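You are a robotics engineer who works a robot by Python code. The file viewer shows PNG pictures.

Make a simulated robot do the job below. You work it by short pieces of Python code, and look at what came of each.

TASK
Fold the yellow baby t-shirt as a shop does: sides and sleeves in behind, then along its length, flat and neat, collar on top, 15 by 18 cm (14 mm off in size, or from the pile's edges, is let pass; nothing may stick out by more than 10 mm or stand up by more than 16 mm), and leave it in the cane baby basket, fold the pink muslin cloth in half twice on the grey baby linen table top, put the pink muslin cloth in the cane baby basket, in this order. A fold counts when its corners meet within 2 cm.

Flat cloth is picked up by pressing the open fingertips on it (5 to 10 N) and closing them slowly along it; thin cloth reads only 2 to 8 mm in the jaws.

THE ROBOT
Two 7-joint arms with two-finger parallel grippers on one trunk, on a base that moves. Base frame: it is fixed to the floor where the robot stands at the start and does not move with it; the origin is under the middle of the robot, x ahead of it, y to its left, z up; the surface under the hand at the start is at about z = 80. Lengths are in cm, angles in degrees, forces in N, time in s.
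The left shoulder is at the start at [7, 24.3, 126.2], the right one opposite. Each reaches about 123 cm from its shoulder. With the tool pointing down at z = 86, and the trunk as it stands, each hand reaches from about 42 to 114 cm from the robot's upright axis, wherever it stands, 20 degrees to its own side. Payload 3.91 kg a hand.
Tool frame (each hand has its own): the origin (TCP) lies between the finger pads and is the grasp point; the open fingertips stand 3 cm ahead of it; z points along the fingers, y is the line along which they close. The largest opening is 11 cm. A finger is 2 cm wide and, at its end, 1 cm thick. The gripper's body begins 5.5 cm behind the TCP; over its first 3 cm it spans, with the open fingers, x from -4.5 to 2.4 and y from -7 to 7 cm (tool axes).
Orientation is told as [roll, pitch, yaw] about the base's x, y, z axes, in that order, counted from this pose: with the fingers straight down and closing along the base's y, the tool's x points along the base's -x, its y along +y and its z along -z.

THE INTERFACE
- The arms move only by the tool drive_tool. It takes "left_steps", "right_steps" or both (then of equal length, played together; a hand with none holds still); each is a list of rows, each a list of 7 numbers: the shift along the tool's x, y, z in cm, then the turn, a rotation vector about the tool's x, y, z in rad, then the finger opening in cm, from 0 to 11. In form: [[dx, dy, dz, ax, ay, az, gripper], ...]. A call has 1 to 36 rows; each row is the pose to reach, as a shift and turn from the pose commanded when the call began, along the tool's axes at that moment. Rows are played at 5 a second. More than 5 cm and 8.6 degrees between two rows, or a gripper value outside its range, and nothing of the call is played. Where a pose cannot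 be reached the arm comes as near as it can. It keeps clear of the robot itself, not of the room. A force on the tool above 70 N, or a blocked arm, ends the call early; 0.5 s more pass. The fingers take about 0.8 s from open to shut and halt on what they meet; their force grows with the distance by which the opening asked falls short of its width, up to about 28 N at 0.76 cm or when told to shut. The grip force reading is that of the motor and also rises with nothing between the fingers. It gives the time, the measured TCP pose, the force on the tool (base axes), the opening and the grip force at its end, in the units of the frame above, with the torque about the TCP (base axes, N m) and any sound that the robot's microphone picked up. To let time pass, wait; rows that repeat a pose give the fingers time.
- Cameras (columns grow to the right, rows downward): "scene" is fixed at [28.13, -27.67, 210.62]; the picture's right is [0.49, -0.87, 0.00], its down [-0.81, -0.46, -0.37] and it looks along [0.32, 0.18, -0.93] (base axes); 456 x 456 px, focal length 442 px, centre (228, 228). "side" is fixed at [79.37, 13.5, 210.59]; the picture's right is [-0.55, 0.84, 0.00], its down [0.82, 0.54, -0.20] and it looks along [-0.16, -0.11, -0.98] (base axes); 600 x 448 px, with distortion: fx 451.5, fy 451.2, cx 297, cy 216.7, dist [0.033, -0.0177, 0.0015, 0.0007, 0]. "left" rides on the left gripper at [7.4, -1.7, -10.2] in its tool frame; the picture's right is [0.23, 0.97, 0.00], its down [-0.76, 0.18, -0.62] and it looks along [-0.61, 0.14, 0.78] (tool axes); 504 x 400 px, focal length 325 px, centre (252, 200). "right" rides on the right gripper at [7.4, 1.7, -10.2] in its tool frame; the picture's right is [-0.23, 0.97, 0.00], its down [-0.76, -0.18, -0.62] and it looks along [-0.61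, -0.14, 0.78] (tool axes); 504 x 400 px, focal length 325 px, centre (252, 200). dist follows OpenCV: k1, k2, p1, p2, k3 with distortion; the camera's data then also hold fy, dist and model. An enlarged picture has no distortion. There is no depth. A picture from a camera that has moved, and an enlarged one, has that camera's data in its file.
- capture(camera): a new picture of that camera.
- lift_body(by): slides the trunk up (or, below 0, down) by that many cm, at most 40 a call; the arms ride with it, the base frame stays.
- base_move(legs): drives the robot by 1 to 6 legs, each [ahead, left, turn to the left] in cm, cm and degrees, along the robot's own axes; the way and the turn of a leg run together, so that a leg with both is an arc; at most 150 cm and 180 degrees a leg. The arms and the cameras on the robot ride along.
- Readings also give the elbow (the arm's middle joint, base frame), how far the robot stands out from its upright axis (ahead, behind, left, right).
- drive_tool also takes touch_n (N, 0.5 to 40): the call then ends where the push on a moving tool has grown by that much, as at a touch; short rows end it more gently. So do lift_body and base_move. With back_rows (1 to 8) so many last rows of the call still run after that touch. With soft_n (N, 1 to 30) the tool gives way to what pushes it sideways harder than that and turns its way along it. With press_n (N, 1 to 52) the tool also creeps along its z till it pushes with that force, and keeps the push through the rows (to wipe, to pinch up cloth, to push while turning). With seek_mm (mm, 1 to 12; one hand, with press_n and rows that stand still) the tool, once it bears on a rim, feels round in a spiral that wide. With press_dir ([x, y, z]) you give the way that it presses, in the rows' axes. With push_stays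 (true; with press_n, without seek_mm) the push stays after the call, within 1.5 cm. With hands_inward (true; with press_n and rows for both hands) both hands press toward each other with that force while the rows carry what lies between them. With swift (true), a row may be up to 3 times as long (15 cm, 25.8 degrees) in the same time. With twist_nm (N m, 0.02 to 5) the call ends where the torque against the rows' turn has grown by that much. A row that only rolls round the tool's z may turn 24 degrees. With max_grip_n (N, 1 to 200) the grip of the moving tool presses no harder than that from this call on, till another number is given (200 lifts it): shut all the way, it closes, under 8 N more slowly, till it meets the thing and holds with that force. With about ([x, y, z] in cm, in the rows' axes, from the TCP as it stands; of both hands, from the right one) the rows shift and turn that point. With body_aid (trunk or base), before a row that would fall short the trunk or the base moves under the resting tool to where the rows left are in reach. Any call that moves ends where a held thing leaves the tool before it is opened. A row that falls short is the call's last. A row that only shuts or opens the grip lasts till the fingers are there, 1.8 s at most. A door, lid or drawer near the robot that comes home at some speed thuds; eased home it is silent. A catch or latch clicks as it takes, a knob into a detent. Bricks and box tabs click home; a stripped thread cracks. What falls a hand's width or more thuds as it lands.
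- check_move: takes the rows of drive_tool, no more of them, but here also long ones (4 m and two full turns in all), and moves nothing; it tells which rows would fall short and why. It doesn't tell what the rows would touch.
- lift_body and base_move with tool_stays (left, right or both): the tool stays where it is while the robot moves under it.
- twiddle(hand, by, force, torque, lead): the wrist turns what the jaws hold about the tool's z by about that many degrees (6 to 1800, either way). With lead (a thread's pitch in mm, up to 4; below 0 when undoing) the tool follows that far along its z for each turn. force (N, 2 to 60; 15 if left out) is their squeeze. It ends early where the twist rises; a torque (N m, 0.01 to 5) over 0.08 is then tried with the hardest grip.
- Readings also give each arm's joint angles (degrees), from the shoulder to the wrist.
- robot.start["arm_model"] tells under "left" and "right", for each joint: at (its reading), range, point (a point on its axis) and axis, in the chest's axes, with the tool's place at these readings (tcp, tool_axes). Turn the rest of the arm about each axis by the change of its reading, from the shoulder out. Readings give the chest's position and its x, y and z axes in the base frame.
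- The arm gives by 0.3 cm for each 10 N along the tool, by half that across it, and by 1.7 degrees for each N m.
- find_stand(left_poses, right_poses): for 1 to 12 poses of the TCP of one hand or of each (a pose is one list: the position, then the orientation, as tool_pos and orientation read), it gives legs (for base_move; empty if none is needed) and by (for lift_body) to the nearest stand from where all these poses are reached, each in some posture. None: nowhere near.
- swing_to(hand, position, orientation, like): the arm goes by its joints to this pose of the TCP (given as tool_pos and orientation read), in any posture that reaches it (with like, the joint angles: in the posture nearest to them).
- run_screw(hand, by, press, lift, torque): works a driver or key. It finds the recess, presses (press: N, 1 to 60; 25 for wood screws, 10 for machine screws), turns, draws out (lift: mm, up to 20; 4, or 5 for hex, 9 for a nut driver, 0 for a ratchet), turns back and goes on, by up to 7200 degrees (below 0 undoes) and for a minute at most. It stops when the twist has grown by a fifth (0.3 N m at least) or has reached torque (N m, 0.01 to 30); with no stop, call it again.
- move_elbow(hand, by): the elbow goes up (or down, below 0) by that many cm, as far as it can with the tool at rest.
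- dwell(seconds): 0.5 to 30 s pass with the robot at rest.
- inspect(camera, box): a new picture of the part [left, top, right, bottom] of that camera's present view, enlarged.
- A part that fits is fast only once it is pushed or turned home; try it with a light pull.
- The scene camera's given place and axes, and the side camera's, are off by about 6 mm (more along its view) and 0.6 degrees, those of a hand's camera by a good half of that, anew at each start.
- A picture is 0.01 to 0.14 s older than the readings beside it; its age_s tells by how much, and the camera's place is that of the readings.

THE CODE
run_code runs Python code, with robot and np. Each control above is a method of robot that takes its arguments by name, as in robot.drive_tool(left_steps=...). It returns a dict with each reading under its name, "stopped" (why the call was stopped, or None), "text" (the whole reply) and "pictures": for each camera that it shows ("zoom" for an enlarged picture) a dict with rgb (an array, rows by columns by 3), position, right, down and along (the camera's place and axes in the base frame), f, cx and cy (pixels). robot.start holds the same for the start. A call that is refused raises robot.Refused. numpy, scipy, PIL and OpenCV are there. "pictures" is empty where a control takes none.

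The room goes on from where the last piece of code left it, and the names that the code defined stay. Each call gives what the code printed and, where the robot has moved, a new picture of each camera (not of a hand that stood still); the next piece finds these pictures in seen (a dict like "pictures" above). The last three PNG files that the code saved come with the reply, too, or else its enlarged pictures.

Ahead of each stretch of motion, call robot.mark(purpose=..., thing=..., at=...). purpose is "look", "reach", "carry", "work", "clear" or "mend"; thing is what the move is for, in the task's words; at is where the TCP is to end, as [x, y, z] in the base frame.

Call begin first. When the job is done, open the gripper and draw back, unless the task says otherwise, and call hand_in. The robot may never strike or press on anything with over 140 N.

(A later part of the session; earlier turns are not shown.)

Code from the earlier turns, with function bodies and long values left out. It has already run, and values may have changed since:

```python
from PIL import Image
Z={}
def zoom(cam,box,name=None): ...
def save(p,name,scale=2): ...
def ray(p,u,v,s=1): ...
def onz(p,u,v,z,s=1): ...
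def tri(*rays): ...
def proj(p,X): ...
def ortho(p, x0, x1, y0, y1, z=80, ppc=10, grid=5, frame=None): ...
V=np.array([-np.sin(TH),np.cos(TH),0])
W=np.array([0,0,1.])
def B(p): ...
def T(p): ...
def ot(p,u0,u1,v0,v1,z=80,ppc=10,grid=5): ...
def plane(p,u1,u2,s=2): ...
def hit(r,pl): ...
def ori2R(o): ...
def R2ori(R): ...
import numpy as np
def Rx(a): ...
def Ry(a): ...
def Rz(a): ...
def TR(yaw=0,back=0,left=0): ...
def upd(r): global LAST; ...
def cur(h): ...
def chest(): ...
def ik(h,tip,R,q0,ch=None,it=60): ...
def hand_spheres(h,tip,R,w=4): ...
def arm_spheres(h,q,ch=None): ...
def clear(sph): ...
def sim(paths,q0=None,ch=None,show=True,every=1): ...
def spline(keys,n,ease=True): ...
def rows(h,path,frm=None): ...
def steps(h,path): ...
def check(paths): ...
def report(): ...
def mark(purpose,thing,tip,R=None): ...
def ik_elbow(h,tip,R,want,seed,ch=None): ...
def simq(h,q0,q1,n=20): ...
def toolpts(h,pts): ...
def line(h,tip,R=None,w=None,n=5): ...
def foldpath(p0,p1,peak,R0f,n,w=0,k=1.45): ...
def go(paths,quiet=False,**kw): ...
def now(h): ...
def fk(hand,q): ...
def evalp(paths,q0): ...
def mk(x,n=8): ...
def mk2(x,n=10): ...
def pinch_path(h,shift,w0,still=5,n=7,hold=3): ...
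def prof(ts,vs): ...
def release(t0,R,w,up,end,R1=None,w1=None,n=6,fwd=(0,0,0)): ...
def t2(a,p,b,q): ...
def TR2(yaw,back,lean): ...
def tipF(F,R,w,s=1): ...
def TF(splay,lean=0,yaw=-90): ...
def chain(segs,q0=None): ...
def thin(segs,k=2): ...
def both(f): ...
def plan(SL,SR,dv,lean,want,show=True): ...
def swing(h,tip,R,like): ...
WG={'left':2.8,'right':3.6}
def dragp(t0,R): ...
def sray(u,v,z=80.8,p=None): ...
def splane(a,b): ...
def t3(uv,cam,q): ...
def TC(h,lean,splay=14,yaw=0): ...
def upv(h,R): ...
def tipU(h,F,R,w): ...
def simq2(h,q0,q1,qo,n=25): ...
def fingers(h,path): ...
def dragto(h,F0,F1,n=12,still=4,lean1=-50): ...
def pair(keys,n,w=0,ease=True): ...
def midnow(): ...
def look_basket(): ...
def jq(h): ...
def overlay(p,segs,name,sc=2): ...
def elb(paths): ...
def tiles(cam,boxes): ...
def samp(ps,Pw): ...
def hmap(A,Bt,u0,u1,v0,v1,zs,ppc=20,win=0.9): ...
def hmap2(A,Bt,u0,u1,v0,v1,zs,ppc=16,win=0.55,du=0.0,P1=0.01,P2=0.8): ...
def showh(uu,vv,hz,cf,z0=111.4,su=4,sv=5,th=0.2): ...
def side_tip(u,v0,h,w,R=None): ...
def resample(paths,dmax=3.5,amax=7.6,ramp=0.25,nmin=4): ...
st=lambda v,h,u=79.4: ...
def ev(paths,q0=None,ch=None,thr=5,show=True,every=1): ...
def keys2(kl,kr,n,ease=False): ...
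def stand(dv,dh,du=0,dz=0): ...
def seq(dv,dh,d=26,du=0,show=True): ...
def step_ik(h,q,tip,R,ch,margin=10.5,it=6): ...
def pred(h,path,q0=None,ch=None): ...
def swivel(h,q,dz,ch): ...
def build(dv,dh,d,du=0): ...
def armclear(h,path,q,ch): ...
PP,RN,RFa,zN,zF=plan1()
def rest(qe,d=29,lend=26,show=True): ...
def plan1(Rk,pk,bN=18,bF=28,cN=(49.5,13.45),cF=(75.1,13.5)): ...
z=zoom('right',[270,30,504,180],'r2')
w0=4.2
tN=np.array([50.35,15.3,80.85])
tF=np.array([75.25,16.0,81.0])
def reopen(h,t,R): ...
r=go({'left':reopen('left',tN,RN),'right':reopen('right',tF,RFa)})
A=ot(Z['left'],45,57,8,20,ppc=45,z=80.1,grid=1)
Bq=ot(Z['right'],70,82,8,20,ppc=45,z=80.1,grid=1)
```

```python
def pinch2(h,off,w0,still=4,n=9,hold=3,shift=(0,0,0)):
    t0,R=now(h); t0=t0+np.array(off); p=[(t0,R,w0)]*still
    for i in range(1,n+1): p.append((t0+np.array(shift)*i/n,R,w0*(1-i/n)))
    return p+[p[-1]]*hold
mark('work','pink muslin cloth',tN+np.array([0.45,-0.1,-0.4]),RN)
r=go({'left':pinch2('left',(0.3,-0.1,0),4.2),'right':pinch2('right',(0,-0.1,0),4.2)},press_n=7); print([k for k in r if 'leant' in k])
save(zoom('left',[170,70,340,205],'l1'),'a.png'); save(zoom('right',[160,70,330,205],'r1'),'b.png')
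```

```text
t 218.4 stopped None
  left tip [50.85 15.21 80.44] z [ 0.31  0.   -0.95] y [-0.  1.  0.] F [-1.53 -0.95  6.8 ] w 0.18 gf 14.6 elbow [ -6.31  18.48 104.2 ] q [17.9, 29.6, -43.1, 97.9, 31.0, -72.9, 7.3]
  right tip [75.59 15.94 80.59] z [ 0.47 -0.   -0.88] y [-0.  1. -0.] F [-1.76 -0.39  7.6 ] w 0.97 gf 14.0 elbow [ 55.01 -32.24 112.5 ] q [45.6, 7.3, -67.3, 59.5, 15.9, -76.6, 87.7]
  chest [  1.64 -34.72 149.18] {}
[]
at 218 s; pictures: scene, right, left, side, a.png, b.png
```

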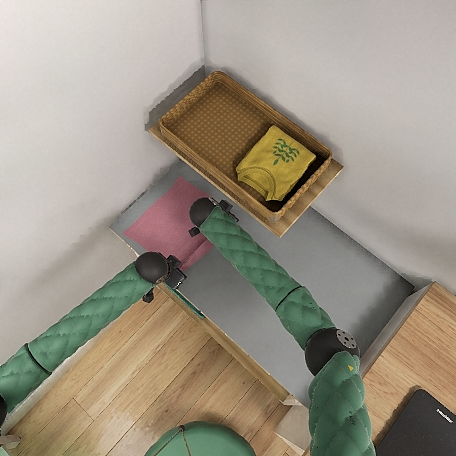

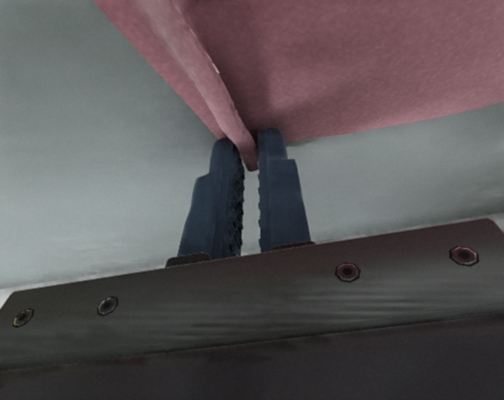

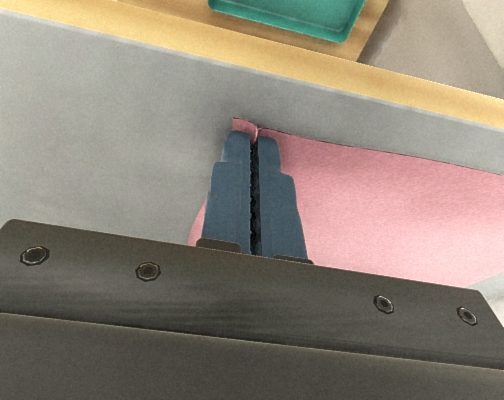

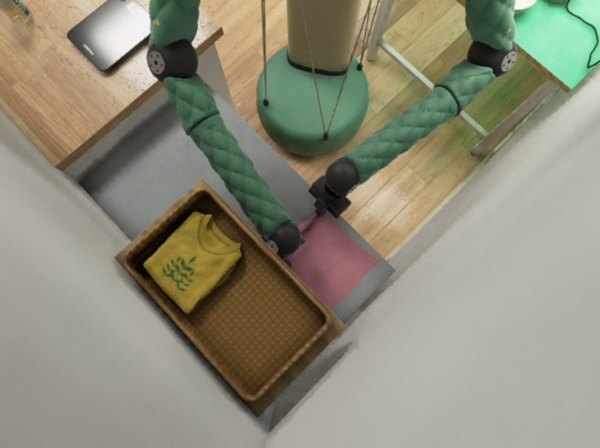

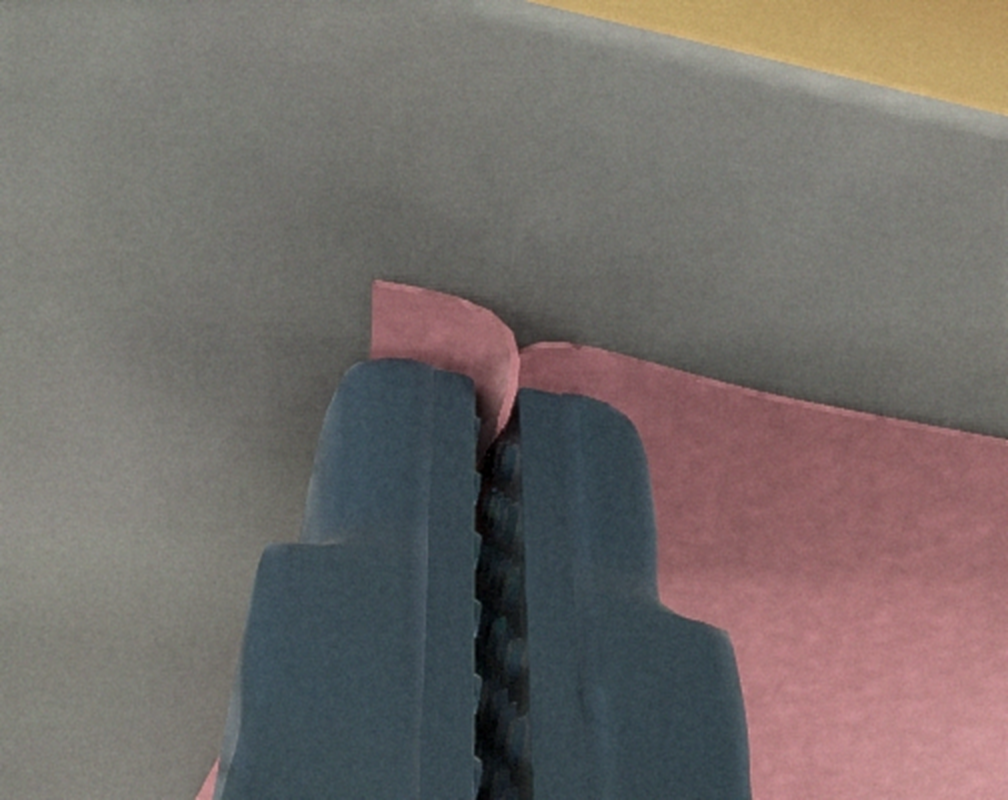

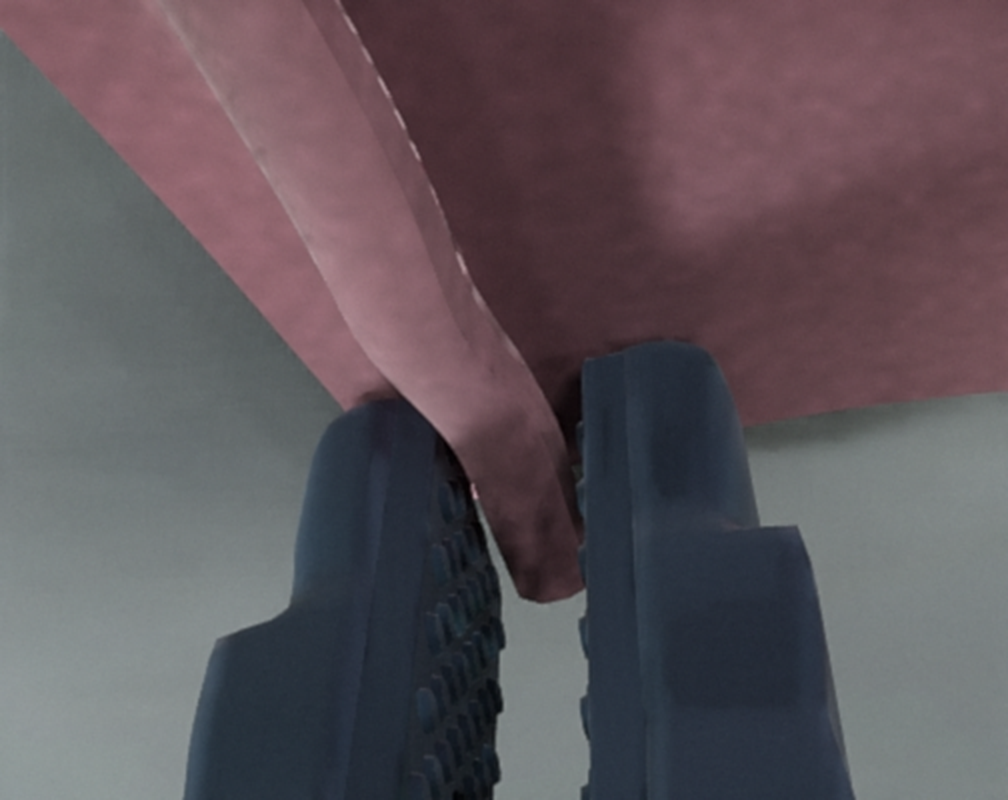

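```python
PP={}
for h in('left','right'):
    t,R=cur(h); t0,R0_=now(h); PP[h]=[(t+W*0.0,R0_,0),(t+W*0.08,R0_,0),(t+W*0.12,R0_,0),(t+W*0.4+V*-0.1,R0_,0),(t+W*0.8+V*-0.4,R0_,0)]
print(V,W)
mark('work','pink muslin cloth',PP['left'][-1][0],RN)
r=go(PP,max_grip_n=200)
save(zoom('left',[170,70,340,205],'l1'),'a.png'); save(zoom('right',[160,70,330,205],'r1'),'b.png')
```

```text
[0.21 0.98 0.  ] [0. 0. 1.]
t 219.8 stopped None
  left tip [50.69 14.84 81.27] z [ 0.31 -0.   -0.95] y [-0.  1. -0.] F [-1.06 -0.75  1.5 ] w 0.18 gf 28.3 elbow [ -6.55  18.63 104.2 ] q [17.8, 29.9, -43.0, 99.3, 31.0, -73.8, 7.9]
  right tip [75.41 15.51 81.26] z [ 0.47 -0.   -0.88] y [-0.  1. -0.] F [-0.05  0.71 -0.4 ] w 0.86 gf 28.1 elbow [ 55.3 -33.1 112.3] q [45.4, 8.2, -67.0, 61.7, 15.9, -77.8, 87.9]
  chest [  1.8  -34.63 149.16] {}
at 220 s; pictures: scene, right, left, side, a.png, b.png
```

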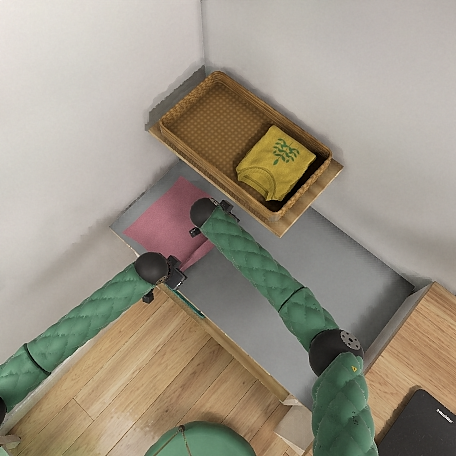

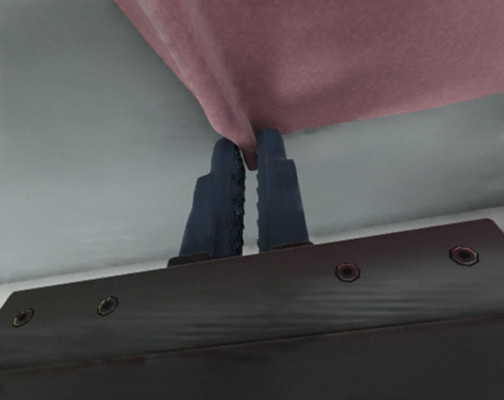

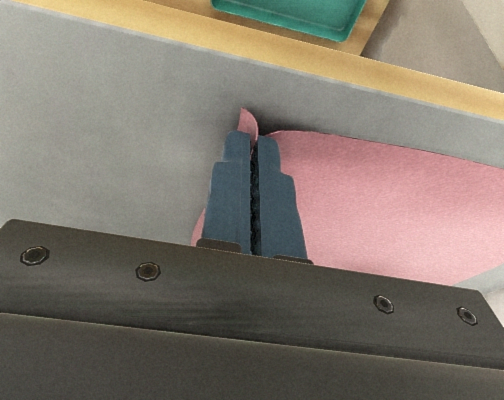

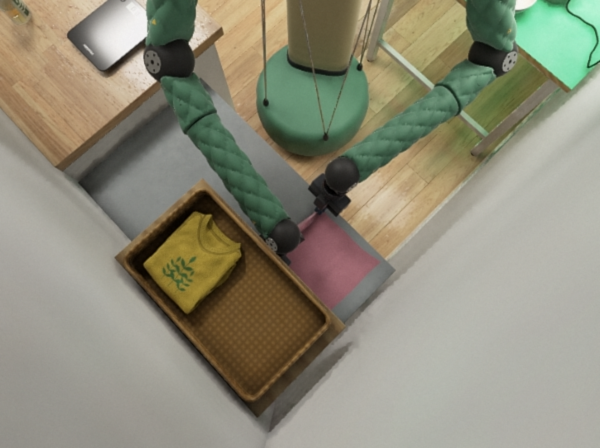

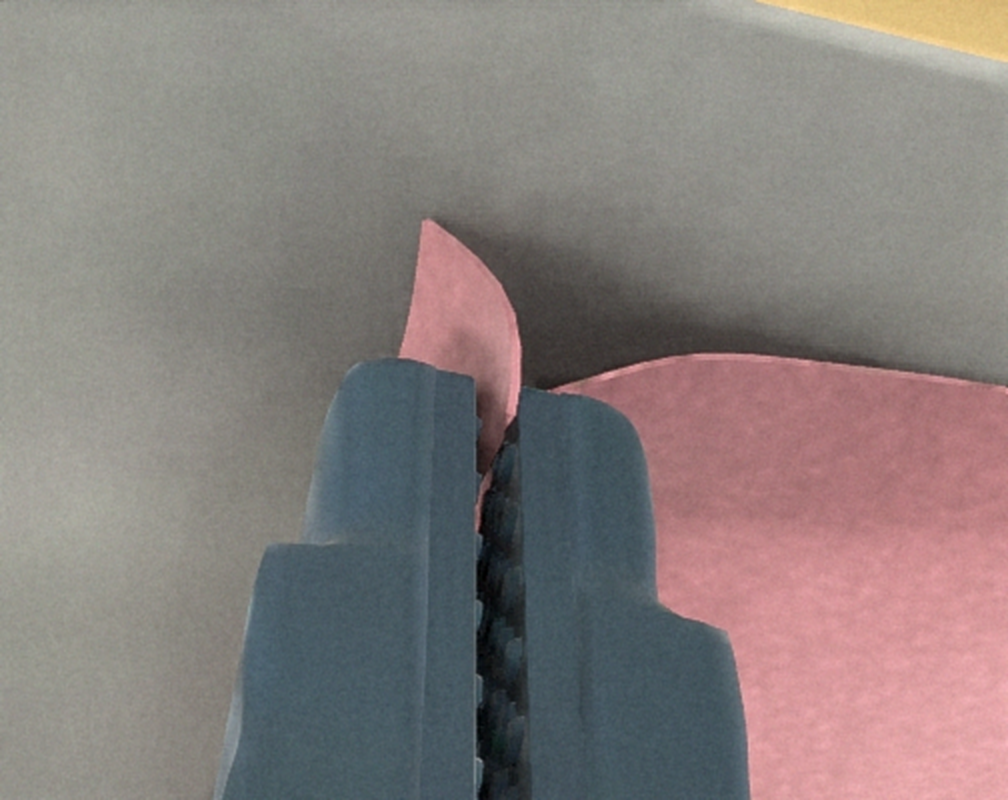

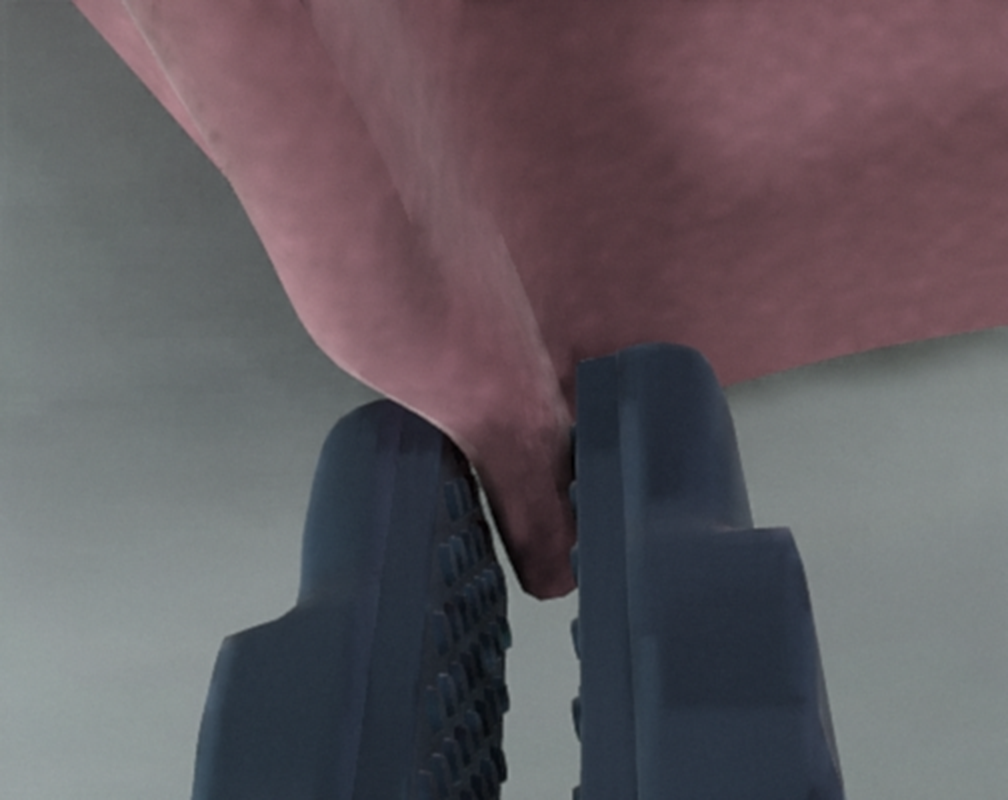

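```python
tl,Rl=now('left'); tr_,Rr=now('right')
RN1=TR2(0,18,-6); RF1=TR2(0,30,-6)
PP={'left':spline([(0,tl,Rl,0),(1,(50.65,-12.2,81.5),RN1,0)],12),'right':spline([(0,tr_,Rr,0),(1,(75.45,-11.8,81.6),RF1,0)],12)}
qe,wv,O=ev(PP)
if min(v[0] for v in wv.values())>2.5:
    mark('work','pink muslin cloth',PP['left'][-1][0],RN1)
    r=go(PP); print([k for k in r if 'leant' in k])
    z=zoom('scene',[150,180,300,340],'pk'); Image.fromarray(ot(z,44,80,-18,18,ppc=25,z=80.1,grid=2)).save('a.png')
```

```text
{'r arm shelf': (3.4, 0), 'r hand shelf': (4.2, 0)}
   left elbow v 5.5 18.5 z 97.7 103.6 end [-2.  6. 98.] q [ 13.  15. -57. 105.   6. -85.  23.] q4max 105.0
   right elbow v -62.1 -33.8 z 110.3 112.0 end [ 58. -62. 112.] q [ 32.  37. -64.  95.  14. -74.  94.] q4max 95.0
t 223.6 stopped None
  left tip [ 50.56 -12.28  81.54] z [ 0.31  0.09 -0.95] y [0.  1.  0.1] F [-0.97 -0.72  2.  ] w 0.18 gf 28.2 elbow [-2.59  5.27 97.9 ] q [12.0, 15.5, -56.4, 106.3, 6.3, -85.1, 23.3]
  right tip [ 75.39 -11.84  81.53] z [ 0.5   0.09 -0.86] y [-0.    0.99  0.11] F [-0.13  0.59 -0.5 ] w 0.86 gf 28.5 elbow [ 57.9  -62.63 111.8 ] q [31.7, 37.4, -64.4, 96.3, 13.7, -74.6, 94.8]
  chest [  1.85 -35.19 149.16] {}
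[]
at 224 s; pictures: scene, right, left, side, a.png
```

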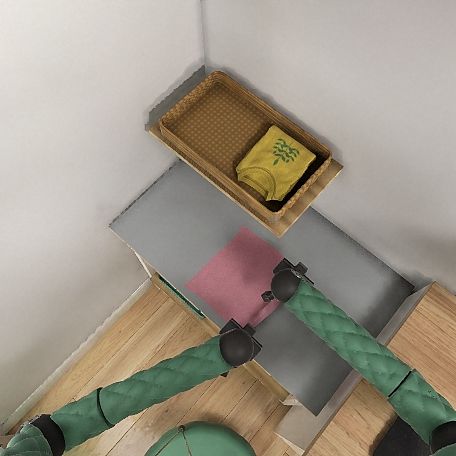

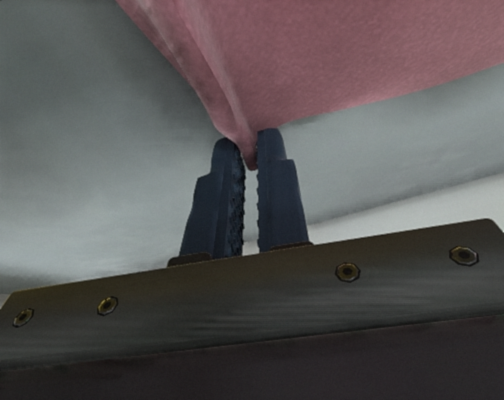

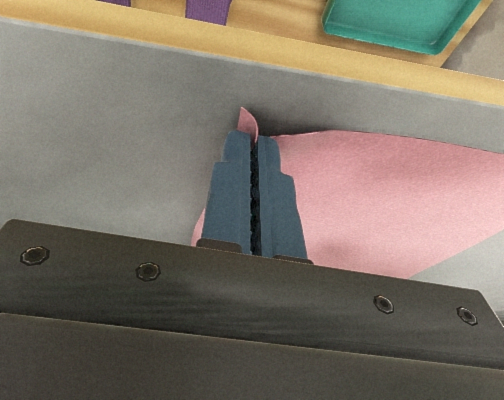

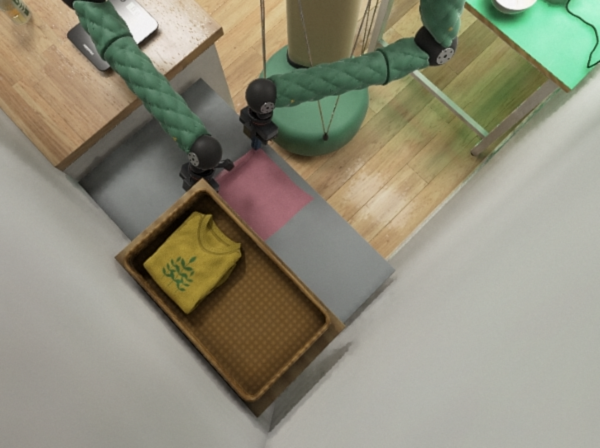

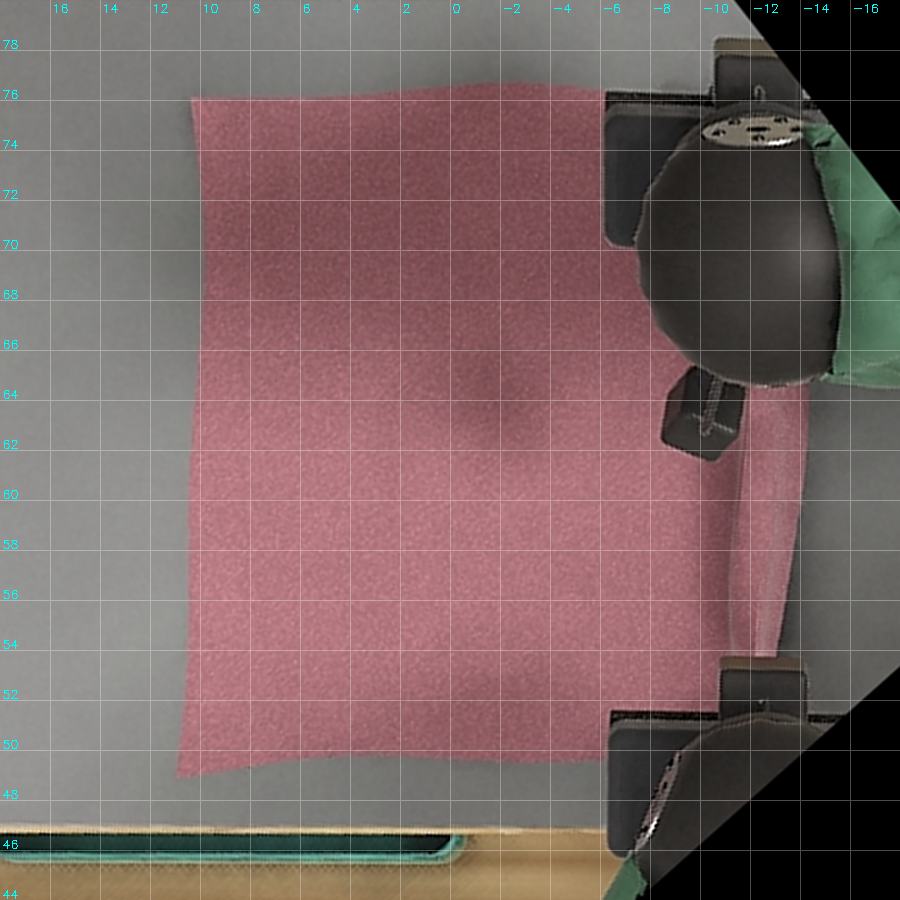

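```python
tl,Rl=now('left'); tr_,Rr=now('right')
eN=np.array([50.65,5.8,82.0]); eF=np.array([75.5,3.6,82.1])
PP={'left':foldpath(tl,eN,7.3,lambda s:TR2(0,18+6*np.sin(np.pi*s),-6+30*s),14),'right':foldpath(tr_,eF,6.3,lambda s:TR2(0,30+15*np.sin(np.pi*s),-6+30*s),14)}
qe,wv,O=ev(PP); print([p[0].round(1).tolist() for p in PP['left']])
if min(v[0] for v in wv.values())>2.5:
    mark('work','pink muslin cloth',eN,PP['left'][-1][1])
    r=go(PP); print([k for k in r if 'leant' in k])
    z=zoom('scene',[150,180,300,340],'pk'); Image.fromarray(ot(z,44,80,-18,18,ppc=25,z=80.1,grid=2)).save('a.png')
    for h in('left','right'): Z[h]=robot.capture(camera=h)['pictures'][h]
    A=ot(Z['left'],45,59,-4,14,ppc=32,z=80.1,grid=1); Bq=ot(Z['right'],68,82,-4,14,ppc=32,z=80.1,grid=1)
    Image.fromarray(np.hstack([A,Bq])).save('b.png')
```

```text
{'r arm shelf': (4.0, 13), 'r hand shelf': (3.8, 6), 'arms': (4.3, 5)}
   left elbow v 5.7 14.9 z 98.0 101.9 end [ -6.  15. 102.] q [ 15.  26. -38.  97.  52. -74.   4.] q4max 113.0
   right elbow v -61.7 -36.6 z 111.6 111.8 end [ 57. -37. 112.] q [ 44.  12. -69.  66.  13. -98.  78.] q4max 96.0
[[50.6, -11.9, 82.4], [50.6, -11.2, 83.6], [50.6, -10.2, 84.7], [50.6, -9.0, 85.9], [50.6, -7.5, 87.1], [50.6, -5.6, 88.2], [50.6, -3.2, 89.0], [50.6, -0.8, 88.4], [50.6, 1.1, 87.3], [50.6, 2.6, 86.3], [50.6, 3.8, 85.1], [50.6, 4.8, 84.0], [50.6, 5.5, 82.9], [50.6, 5.8, 82.0]]
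t 227.6 stopped None
  left tip [50.56  5.76 82.04] z [ 0.31 -0.39 -0.87] y [-0.    0.91 -0.41] F [-0.54 -0.32  1.3 ] w 0.18 gf 27.4 elbow [ -7.07  14.93 101.9 ] q [14.0, 26.3, -37.8, 98.8, 51.4, -73.2, 4.7]
  right tip [75.42  3.61 81.98] z [ 0.5  -0.35 -0.79] y [ 0.    0.91 -0.4 ] F [-0.32  0.54 -0.2 ] w 0.83 gf 27.5 elbow [ 56.46 -37.45 111.5 ] q [43.7, 12.8, -69.0, 67.6, 12.5, -98.8, 78.8]
  chest [  1.81 -34.69 149.17] {}
[]
at 228 s; pictures: scene, right, left, side, a.png, b.png
```

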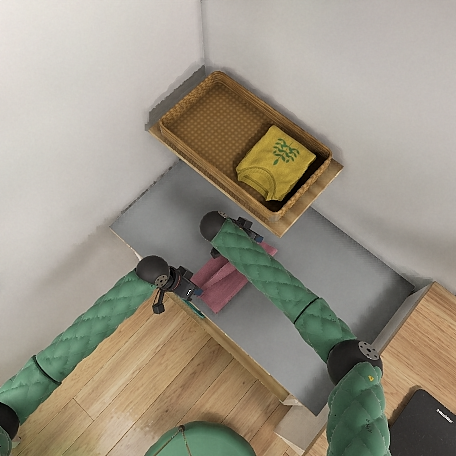

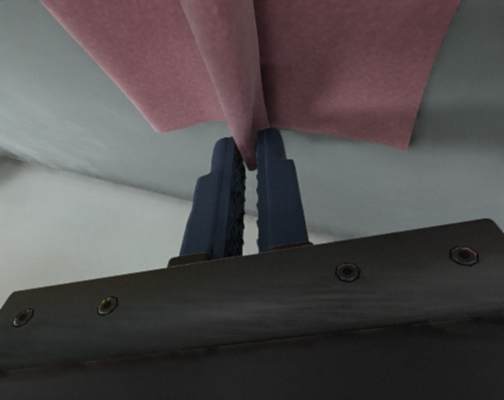

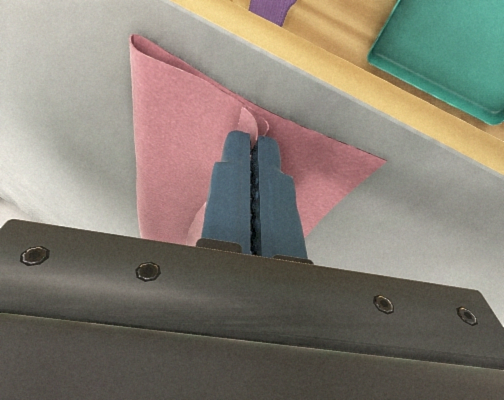

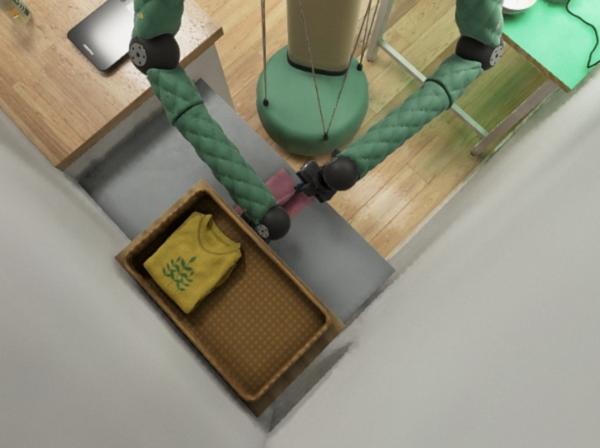

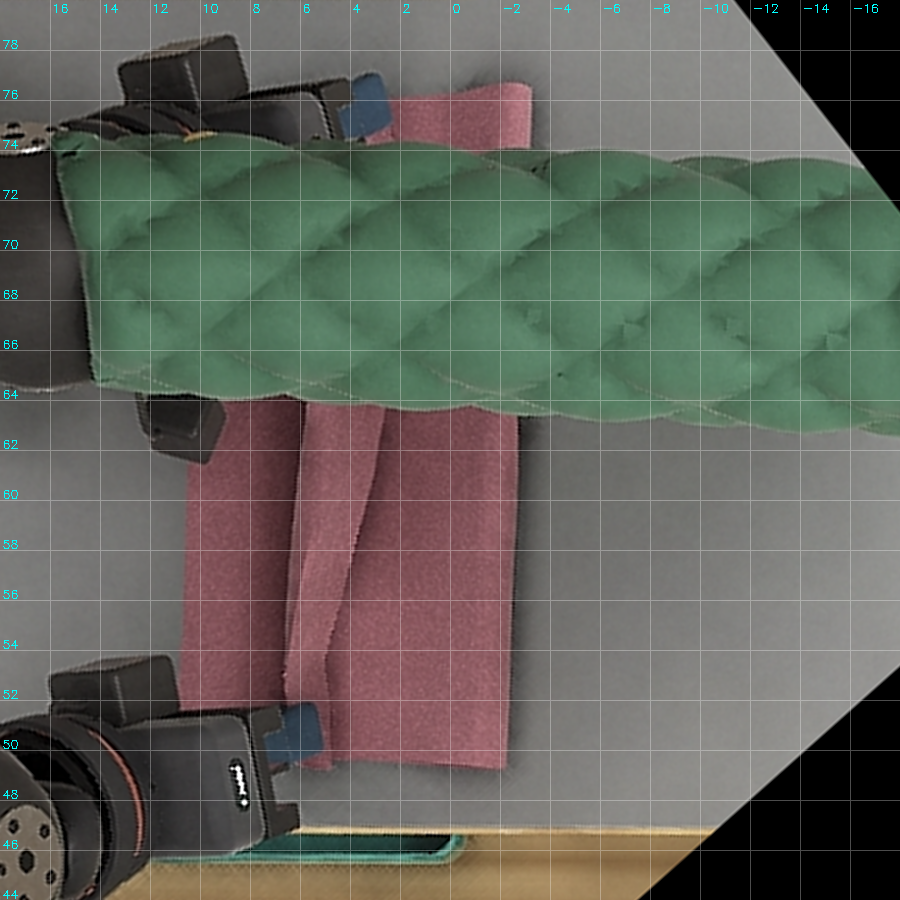

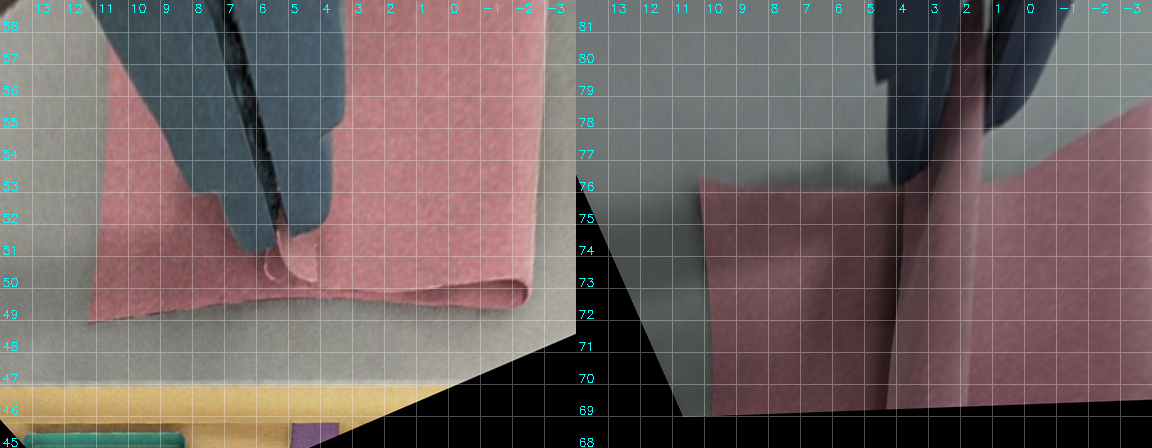

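```python
PP={}
for h,t,bk in(('left',np.array([50.65,6.8,81.15]),18),('right',np.array([75.55,4.6,81.4]),30)):
    R=TR2(0,bk,26); p=line(h,t,R,0,3)
    p+=[(t+W*0.25,R,2.0),(t+np.array([0,0.2,0.7]),R,4.0),(t+np.array([0,0.5,1.15]),R,5),(t+np.array([0,0.9,1.4]),R,5)]
    p+=spline([(0,p[-1][0],R,5),(1,t+np.array([-0.5,2.2,3.8]),TR2(0,bk+2,16),5)],4)
    PP[h]=p
qe,wv,O=ev(PP)
if min(v[0] for v in wv.values())>2.5:
    mark('work','pink muslin cloth',PP['left'][-1][0],PP['left'][-1][1])
    r=go(PP); print([k for k in r if 'leant' in k])
    z=zoom('scene',[150,180,300,340],'pk'); Image.fromarray(ot(z,44,80,-18,18,ppc=25,z=80.1,grid=2)).save('a.png')
    for h in('left','right'): Z[h]=robot.capture(camera=h)['pictures'][h]
    A=ot(Z['left'],45,59,-4,14,ppc=32,z=80.2,grid=1); Bq=ot(Z['right'],66,80,-4,14,ppc=32,z=80.2,grid=1)
    Image.fromarray(np.hstack([A,Bq])).save('b.png')
```

```text
{'r arm shelf': (3.5, 10), 'r hand shelf': (3.5, 10)}
   left elbow v 15.3 17.2 z 101.8 102.9 end [ -7.  17. 103.] q [ 15.  28. -38. 102.  45. -74.   7.] q4max 102.0
   right elbow v -37.0 -34.0 z 111.6 112.3 end [ 57. -37. 112.] q [ 44.  13. -67.  71.  12. -95.  81.] q4max 71.0
t 231.0 stopped None
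  left tip [50.04  8.95 84.96] z [ 0.34 -0.26 -0.9 ] y [-0.    0.96 -0.28] F [-0.78 -0.17  1.3 ] w 4.97 gf 0.1 elbow [ -8.03  16.97 103.2 ] q [14.8, 29.0, -38.0, 103.2, 45.5, -74.3, 7.3]
  right tip [75.07  6.75 85.09] z [ 0.53 -0.24 -0.81] y [ 0.    0.96 -0.28] F [-0.13  0.59 -0.5 ] w 4.97 gf 0.2 elbow [ 57.03 -37.73 111.9 ] q [44.2, 13.3, -67.8, 72.0, 11.8, -96.0, 82.1]
  chest [  1.78 -34.68 149.14] {}
[]
at 231 s; pictures: scene, right, left, side, a.png, b.png
```

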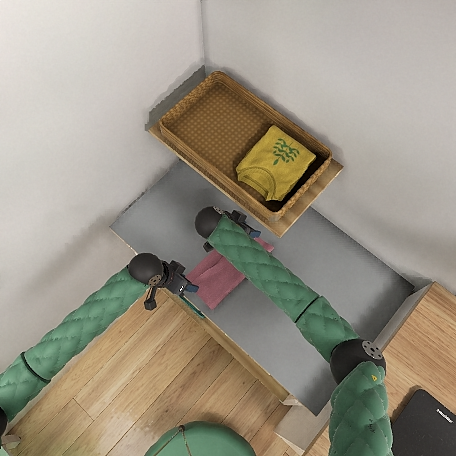

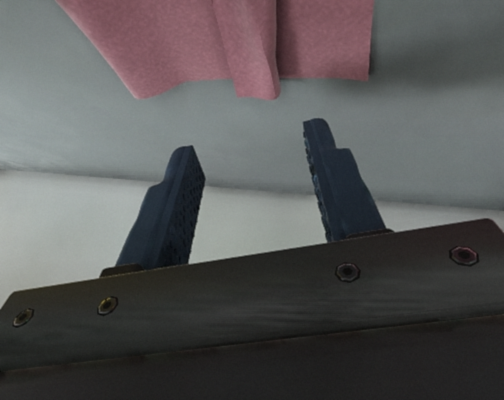

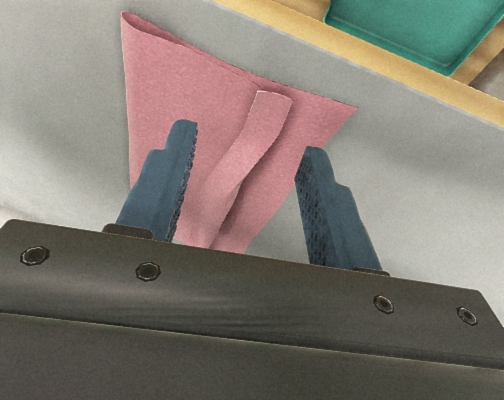

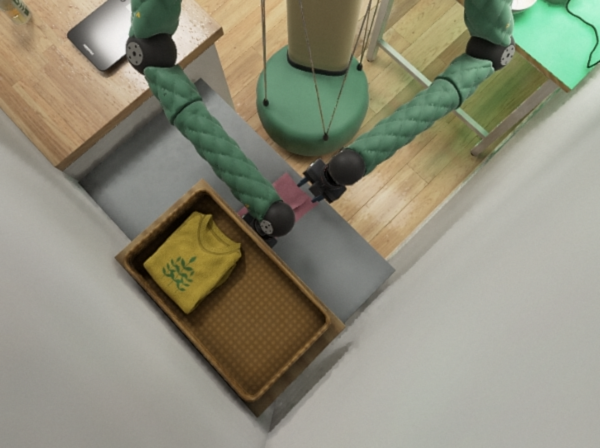

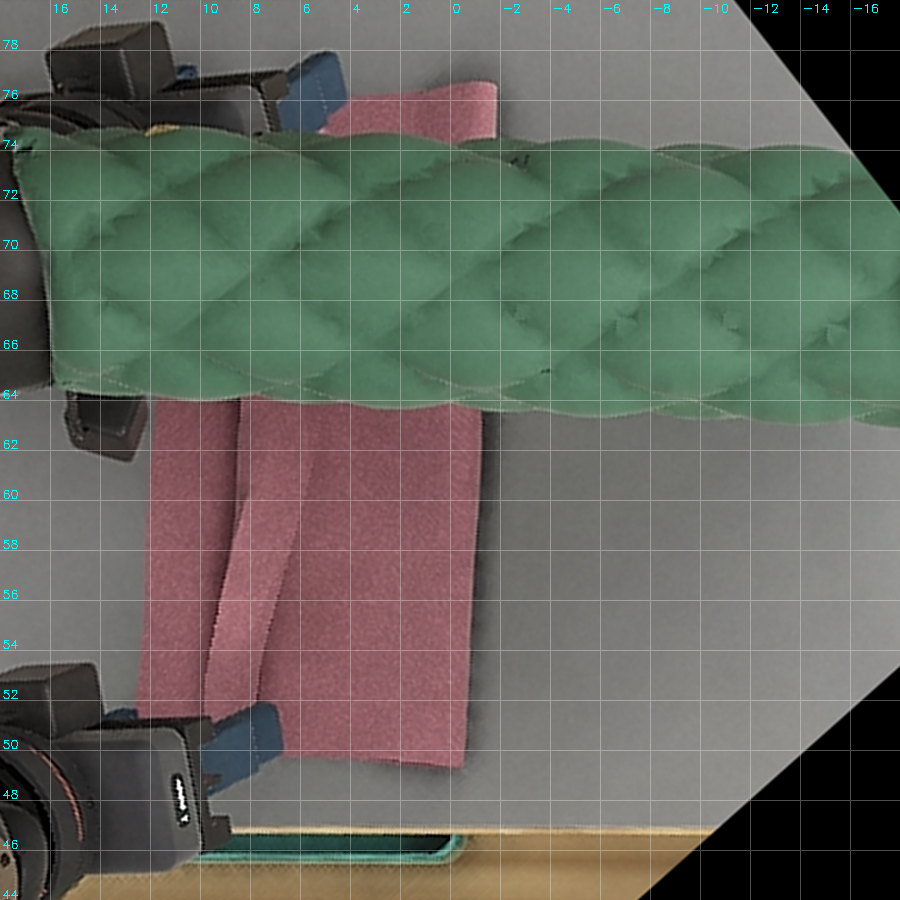

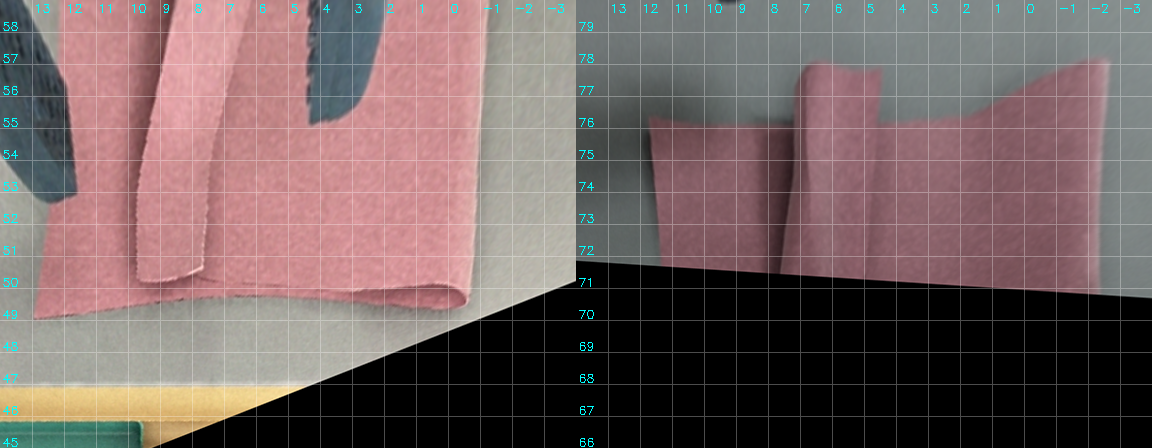

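```python
tl,Rl=now('left'); tr_,Rr=now('right')
RSn=TR2(0,28,0); RSf=TR2(0,27,0); zn=80.43+np.sin(np.radians(28)); zf=80.43+np.sin(np.radians(27))
# tip centre = rear pad + 2.5
kl=[(0,tl,Rl,5),(0.25,(52.6,8.9,82.6),TR2(0,26,3),5),(0.42,(53.4,9.0,zn),RSn,5),(0.6,(53.4,10.8,zn),RSn,5),(0.9,(53.4,14.6,zn),RSn,5),(1,(53.4,15.4,zn+0.7),RSn,5)]
kr=[(0,tr_,Rr,5),(0.25,(73.8,6.4,82.8),TR2(0,28,3),5),(0.42,(73.3,6.4,zf),RSf,5),(0.6,(73.3,8.4,zf),RSf,5),(0.9,(73.3,12.9,zf),RSf,5),(1,(73.3,13.7,zf+0.7),RSf,5)]
PP=keys2(kl,kr,16); qe,wv,O=ev(PP); print([round(float(p[0][2]),2) for p in PP['left']]); check(PP)
if min(v[0] for v in wv.values())>1.5:
    mark('mend','rolled edge of the pink muslin cloth',PP['left'][-1][0],RSn)
    r=go(PP); print([k for k in r if 'leant' in k])
    z=zoom('scene',[150,180,300,340],'pk'); Image.fromarray(ot(z,44,80,-14,22,ppc=25,z=80.1,grid=2)).save('a.png')
    for h in('left','right'): Z[h]=robot.capture(camera=h)['pictures'][h]
    A=ot(Z['left'],45,61,-3,15,ppc=32,z=80.2,grid=1); Bq=ot(Z['right'],64,80,-3,15,ppc=32,z=80.2,grid=1)
    Image.fromarray(np.hstack([A,Bq])).save('b.png')
```

```text
{'r arm shelf': (3.5, 0), 'r hand shelf': (3.4, 0), 'arms': (4.7, 9)}
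   left elbow v 14.7 17.7 z 101.4 103.1 end [ -7.  18. 103.] q [ 16.  29. -41.  98.  29. -63.   6.] q4max 102.0
   right elbow v -42.3 -34.7 z 108.8 111.2 end [ 54. -35. 110.] q [ 42.   9. -63.  66.  14. -80.  86.] q4max 76.0
[84.38, 83.8, 83.2, 82.6, 81.84, 81.11, 80.9, 80.9, 80.9, 80.9, 80.9, 80.9, 80.9, 80.9, 81.04, 81.6]
{'left': (np.float64(1.0), np.float64(5.0)), 'right': (np.float64(1.1), np.float64(4.6))} every row is in reach
t 234.7 stopped None
  left tip [53.26 15.26 81.61] z [ 0.47 -0.   -0.88] y [ 0.  1. -0.] F [-1.25 -0.38  1.9 ] w 4.97 gf 0.2 elbow [ -7.63  17.47 103.4 ] q [15.6, 29.3, -40.7, 98.8, 29.3, -63.3, 5.8]
  right tip [73.31 13.64 81.4 ] z [ 0.45 -0.   -0.89] y [-0.  1. -0.] F [-0.21  0.98 -0.5 ] w 4.97 gf 0.1 elbow [ 54.3  -35.57 110.3 ] q [42.0, 9.7, -63.6, 67.1, 13.8, -80.8, 86.8]
  chest [  1.76 -34.62 149.15] {}
[]
at 235 s; pictures: scene, right, left, side, a.png, b.png
```

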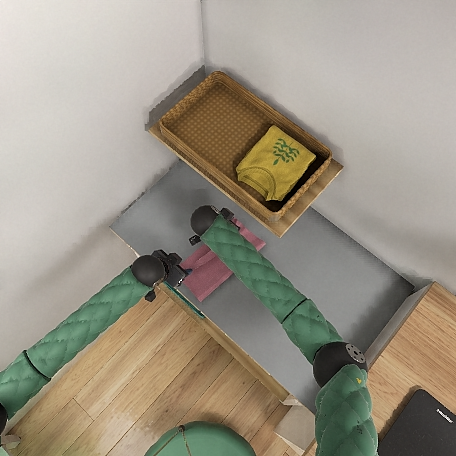

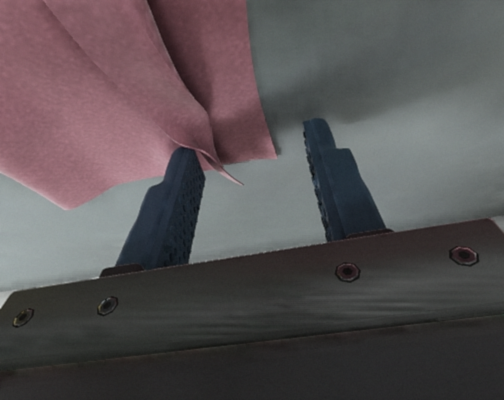

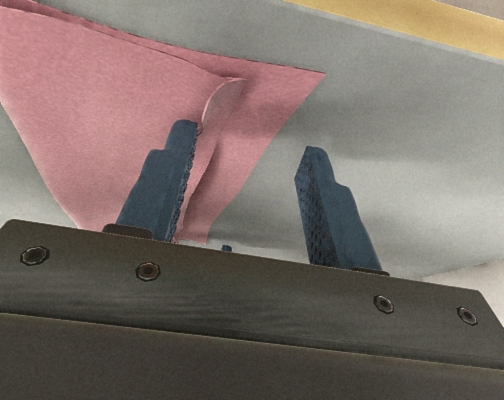

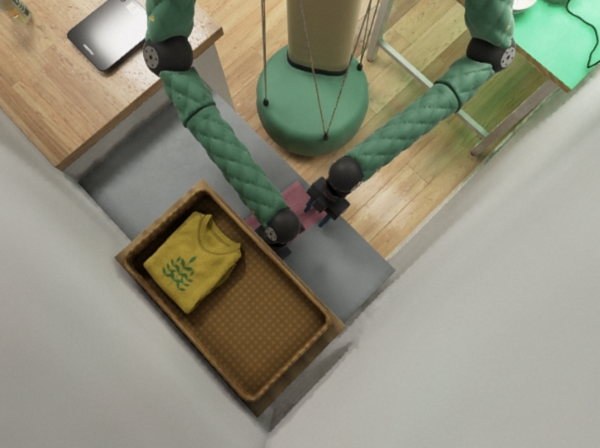

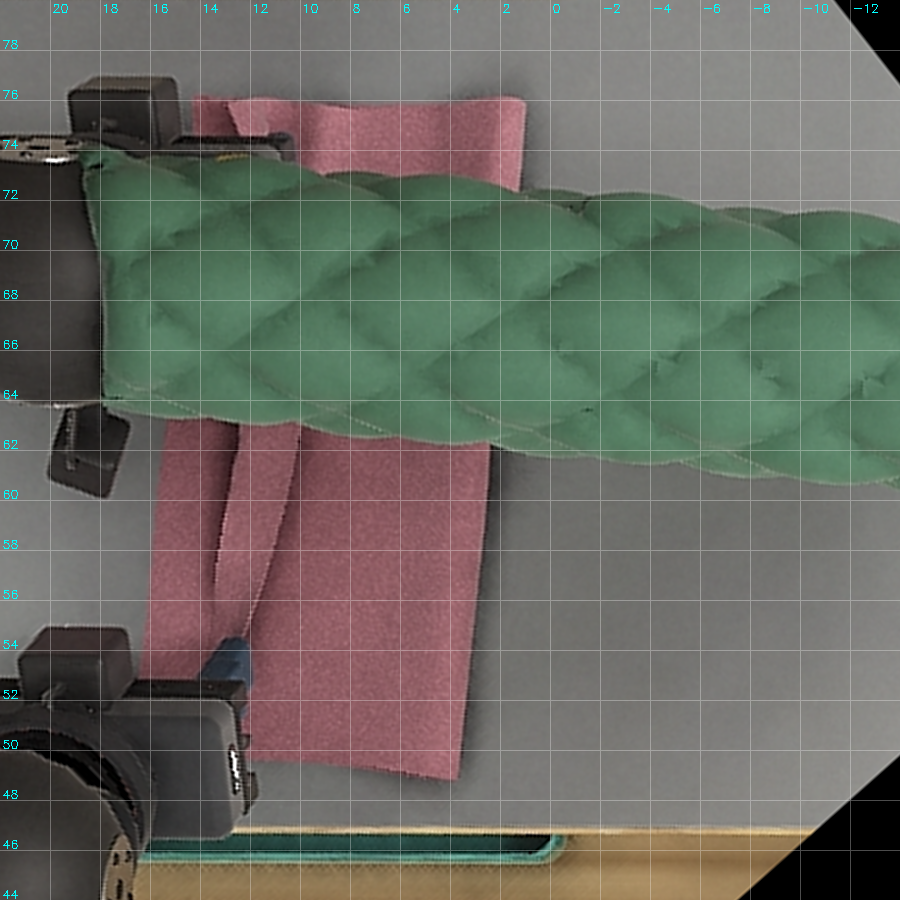

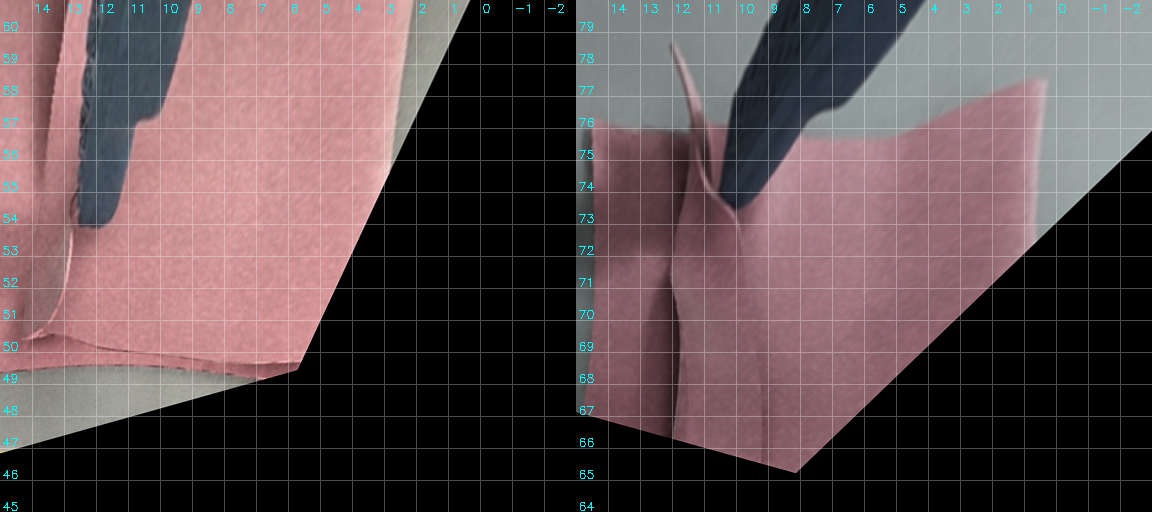

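```python
z=zoom('left',[150,55,290,200],'l1'); save(z,'a.png')
z=zoom('right',[130,60,290,200],'r1'); save(np.clip((z['rgb']/255.)**0.8*300,0,255).astype(np.uint8),'b.png')
z=zoom('left',[150,130,270,255],'l2'); save(z,'c.png')
for h in('left','right'): print(T(Z[h]['position']))
```

```text
[40.5  13.62 89.77]
[60.75 15.31 89.79]
at 235 s; pictures: a.png, b.png, c.png
```

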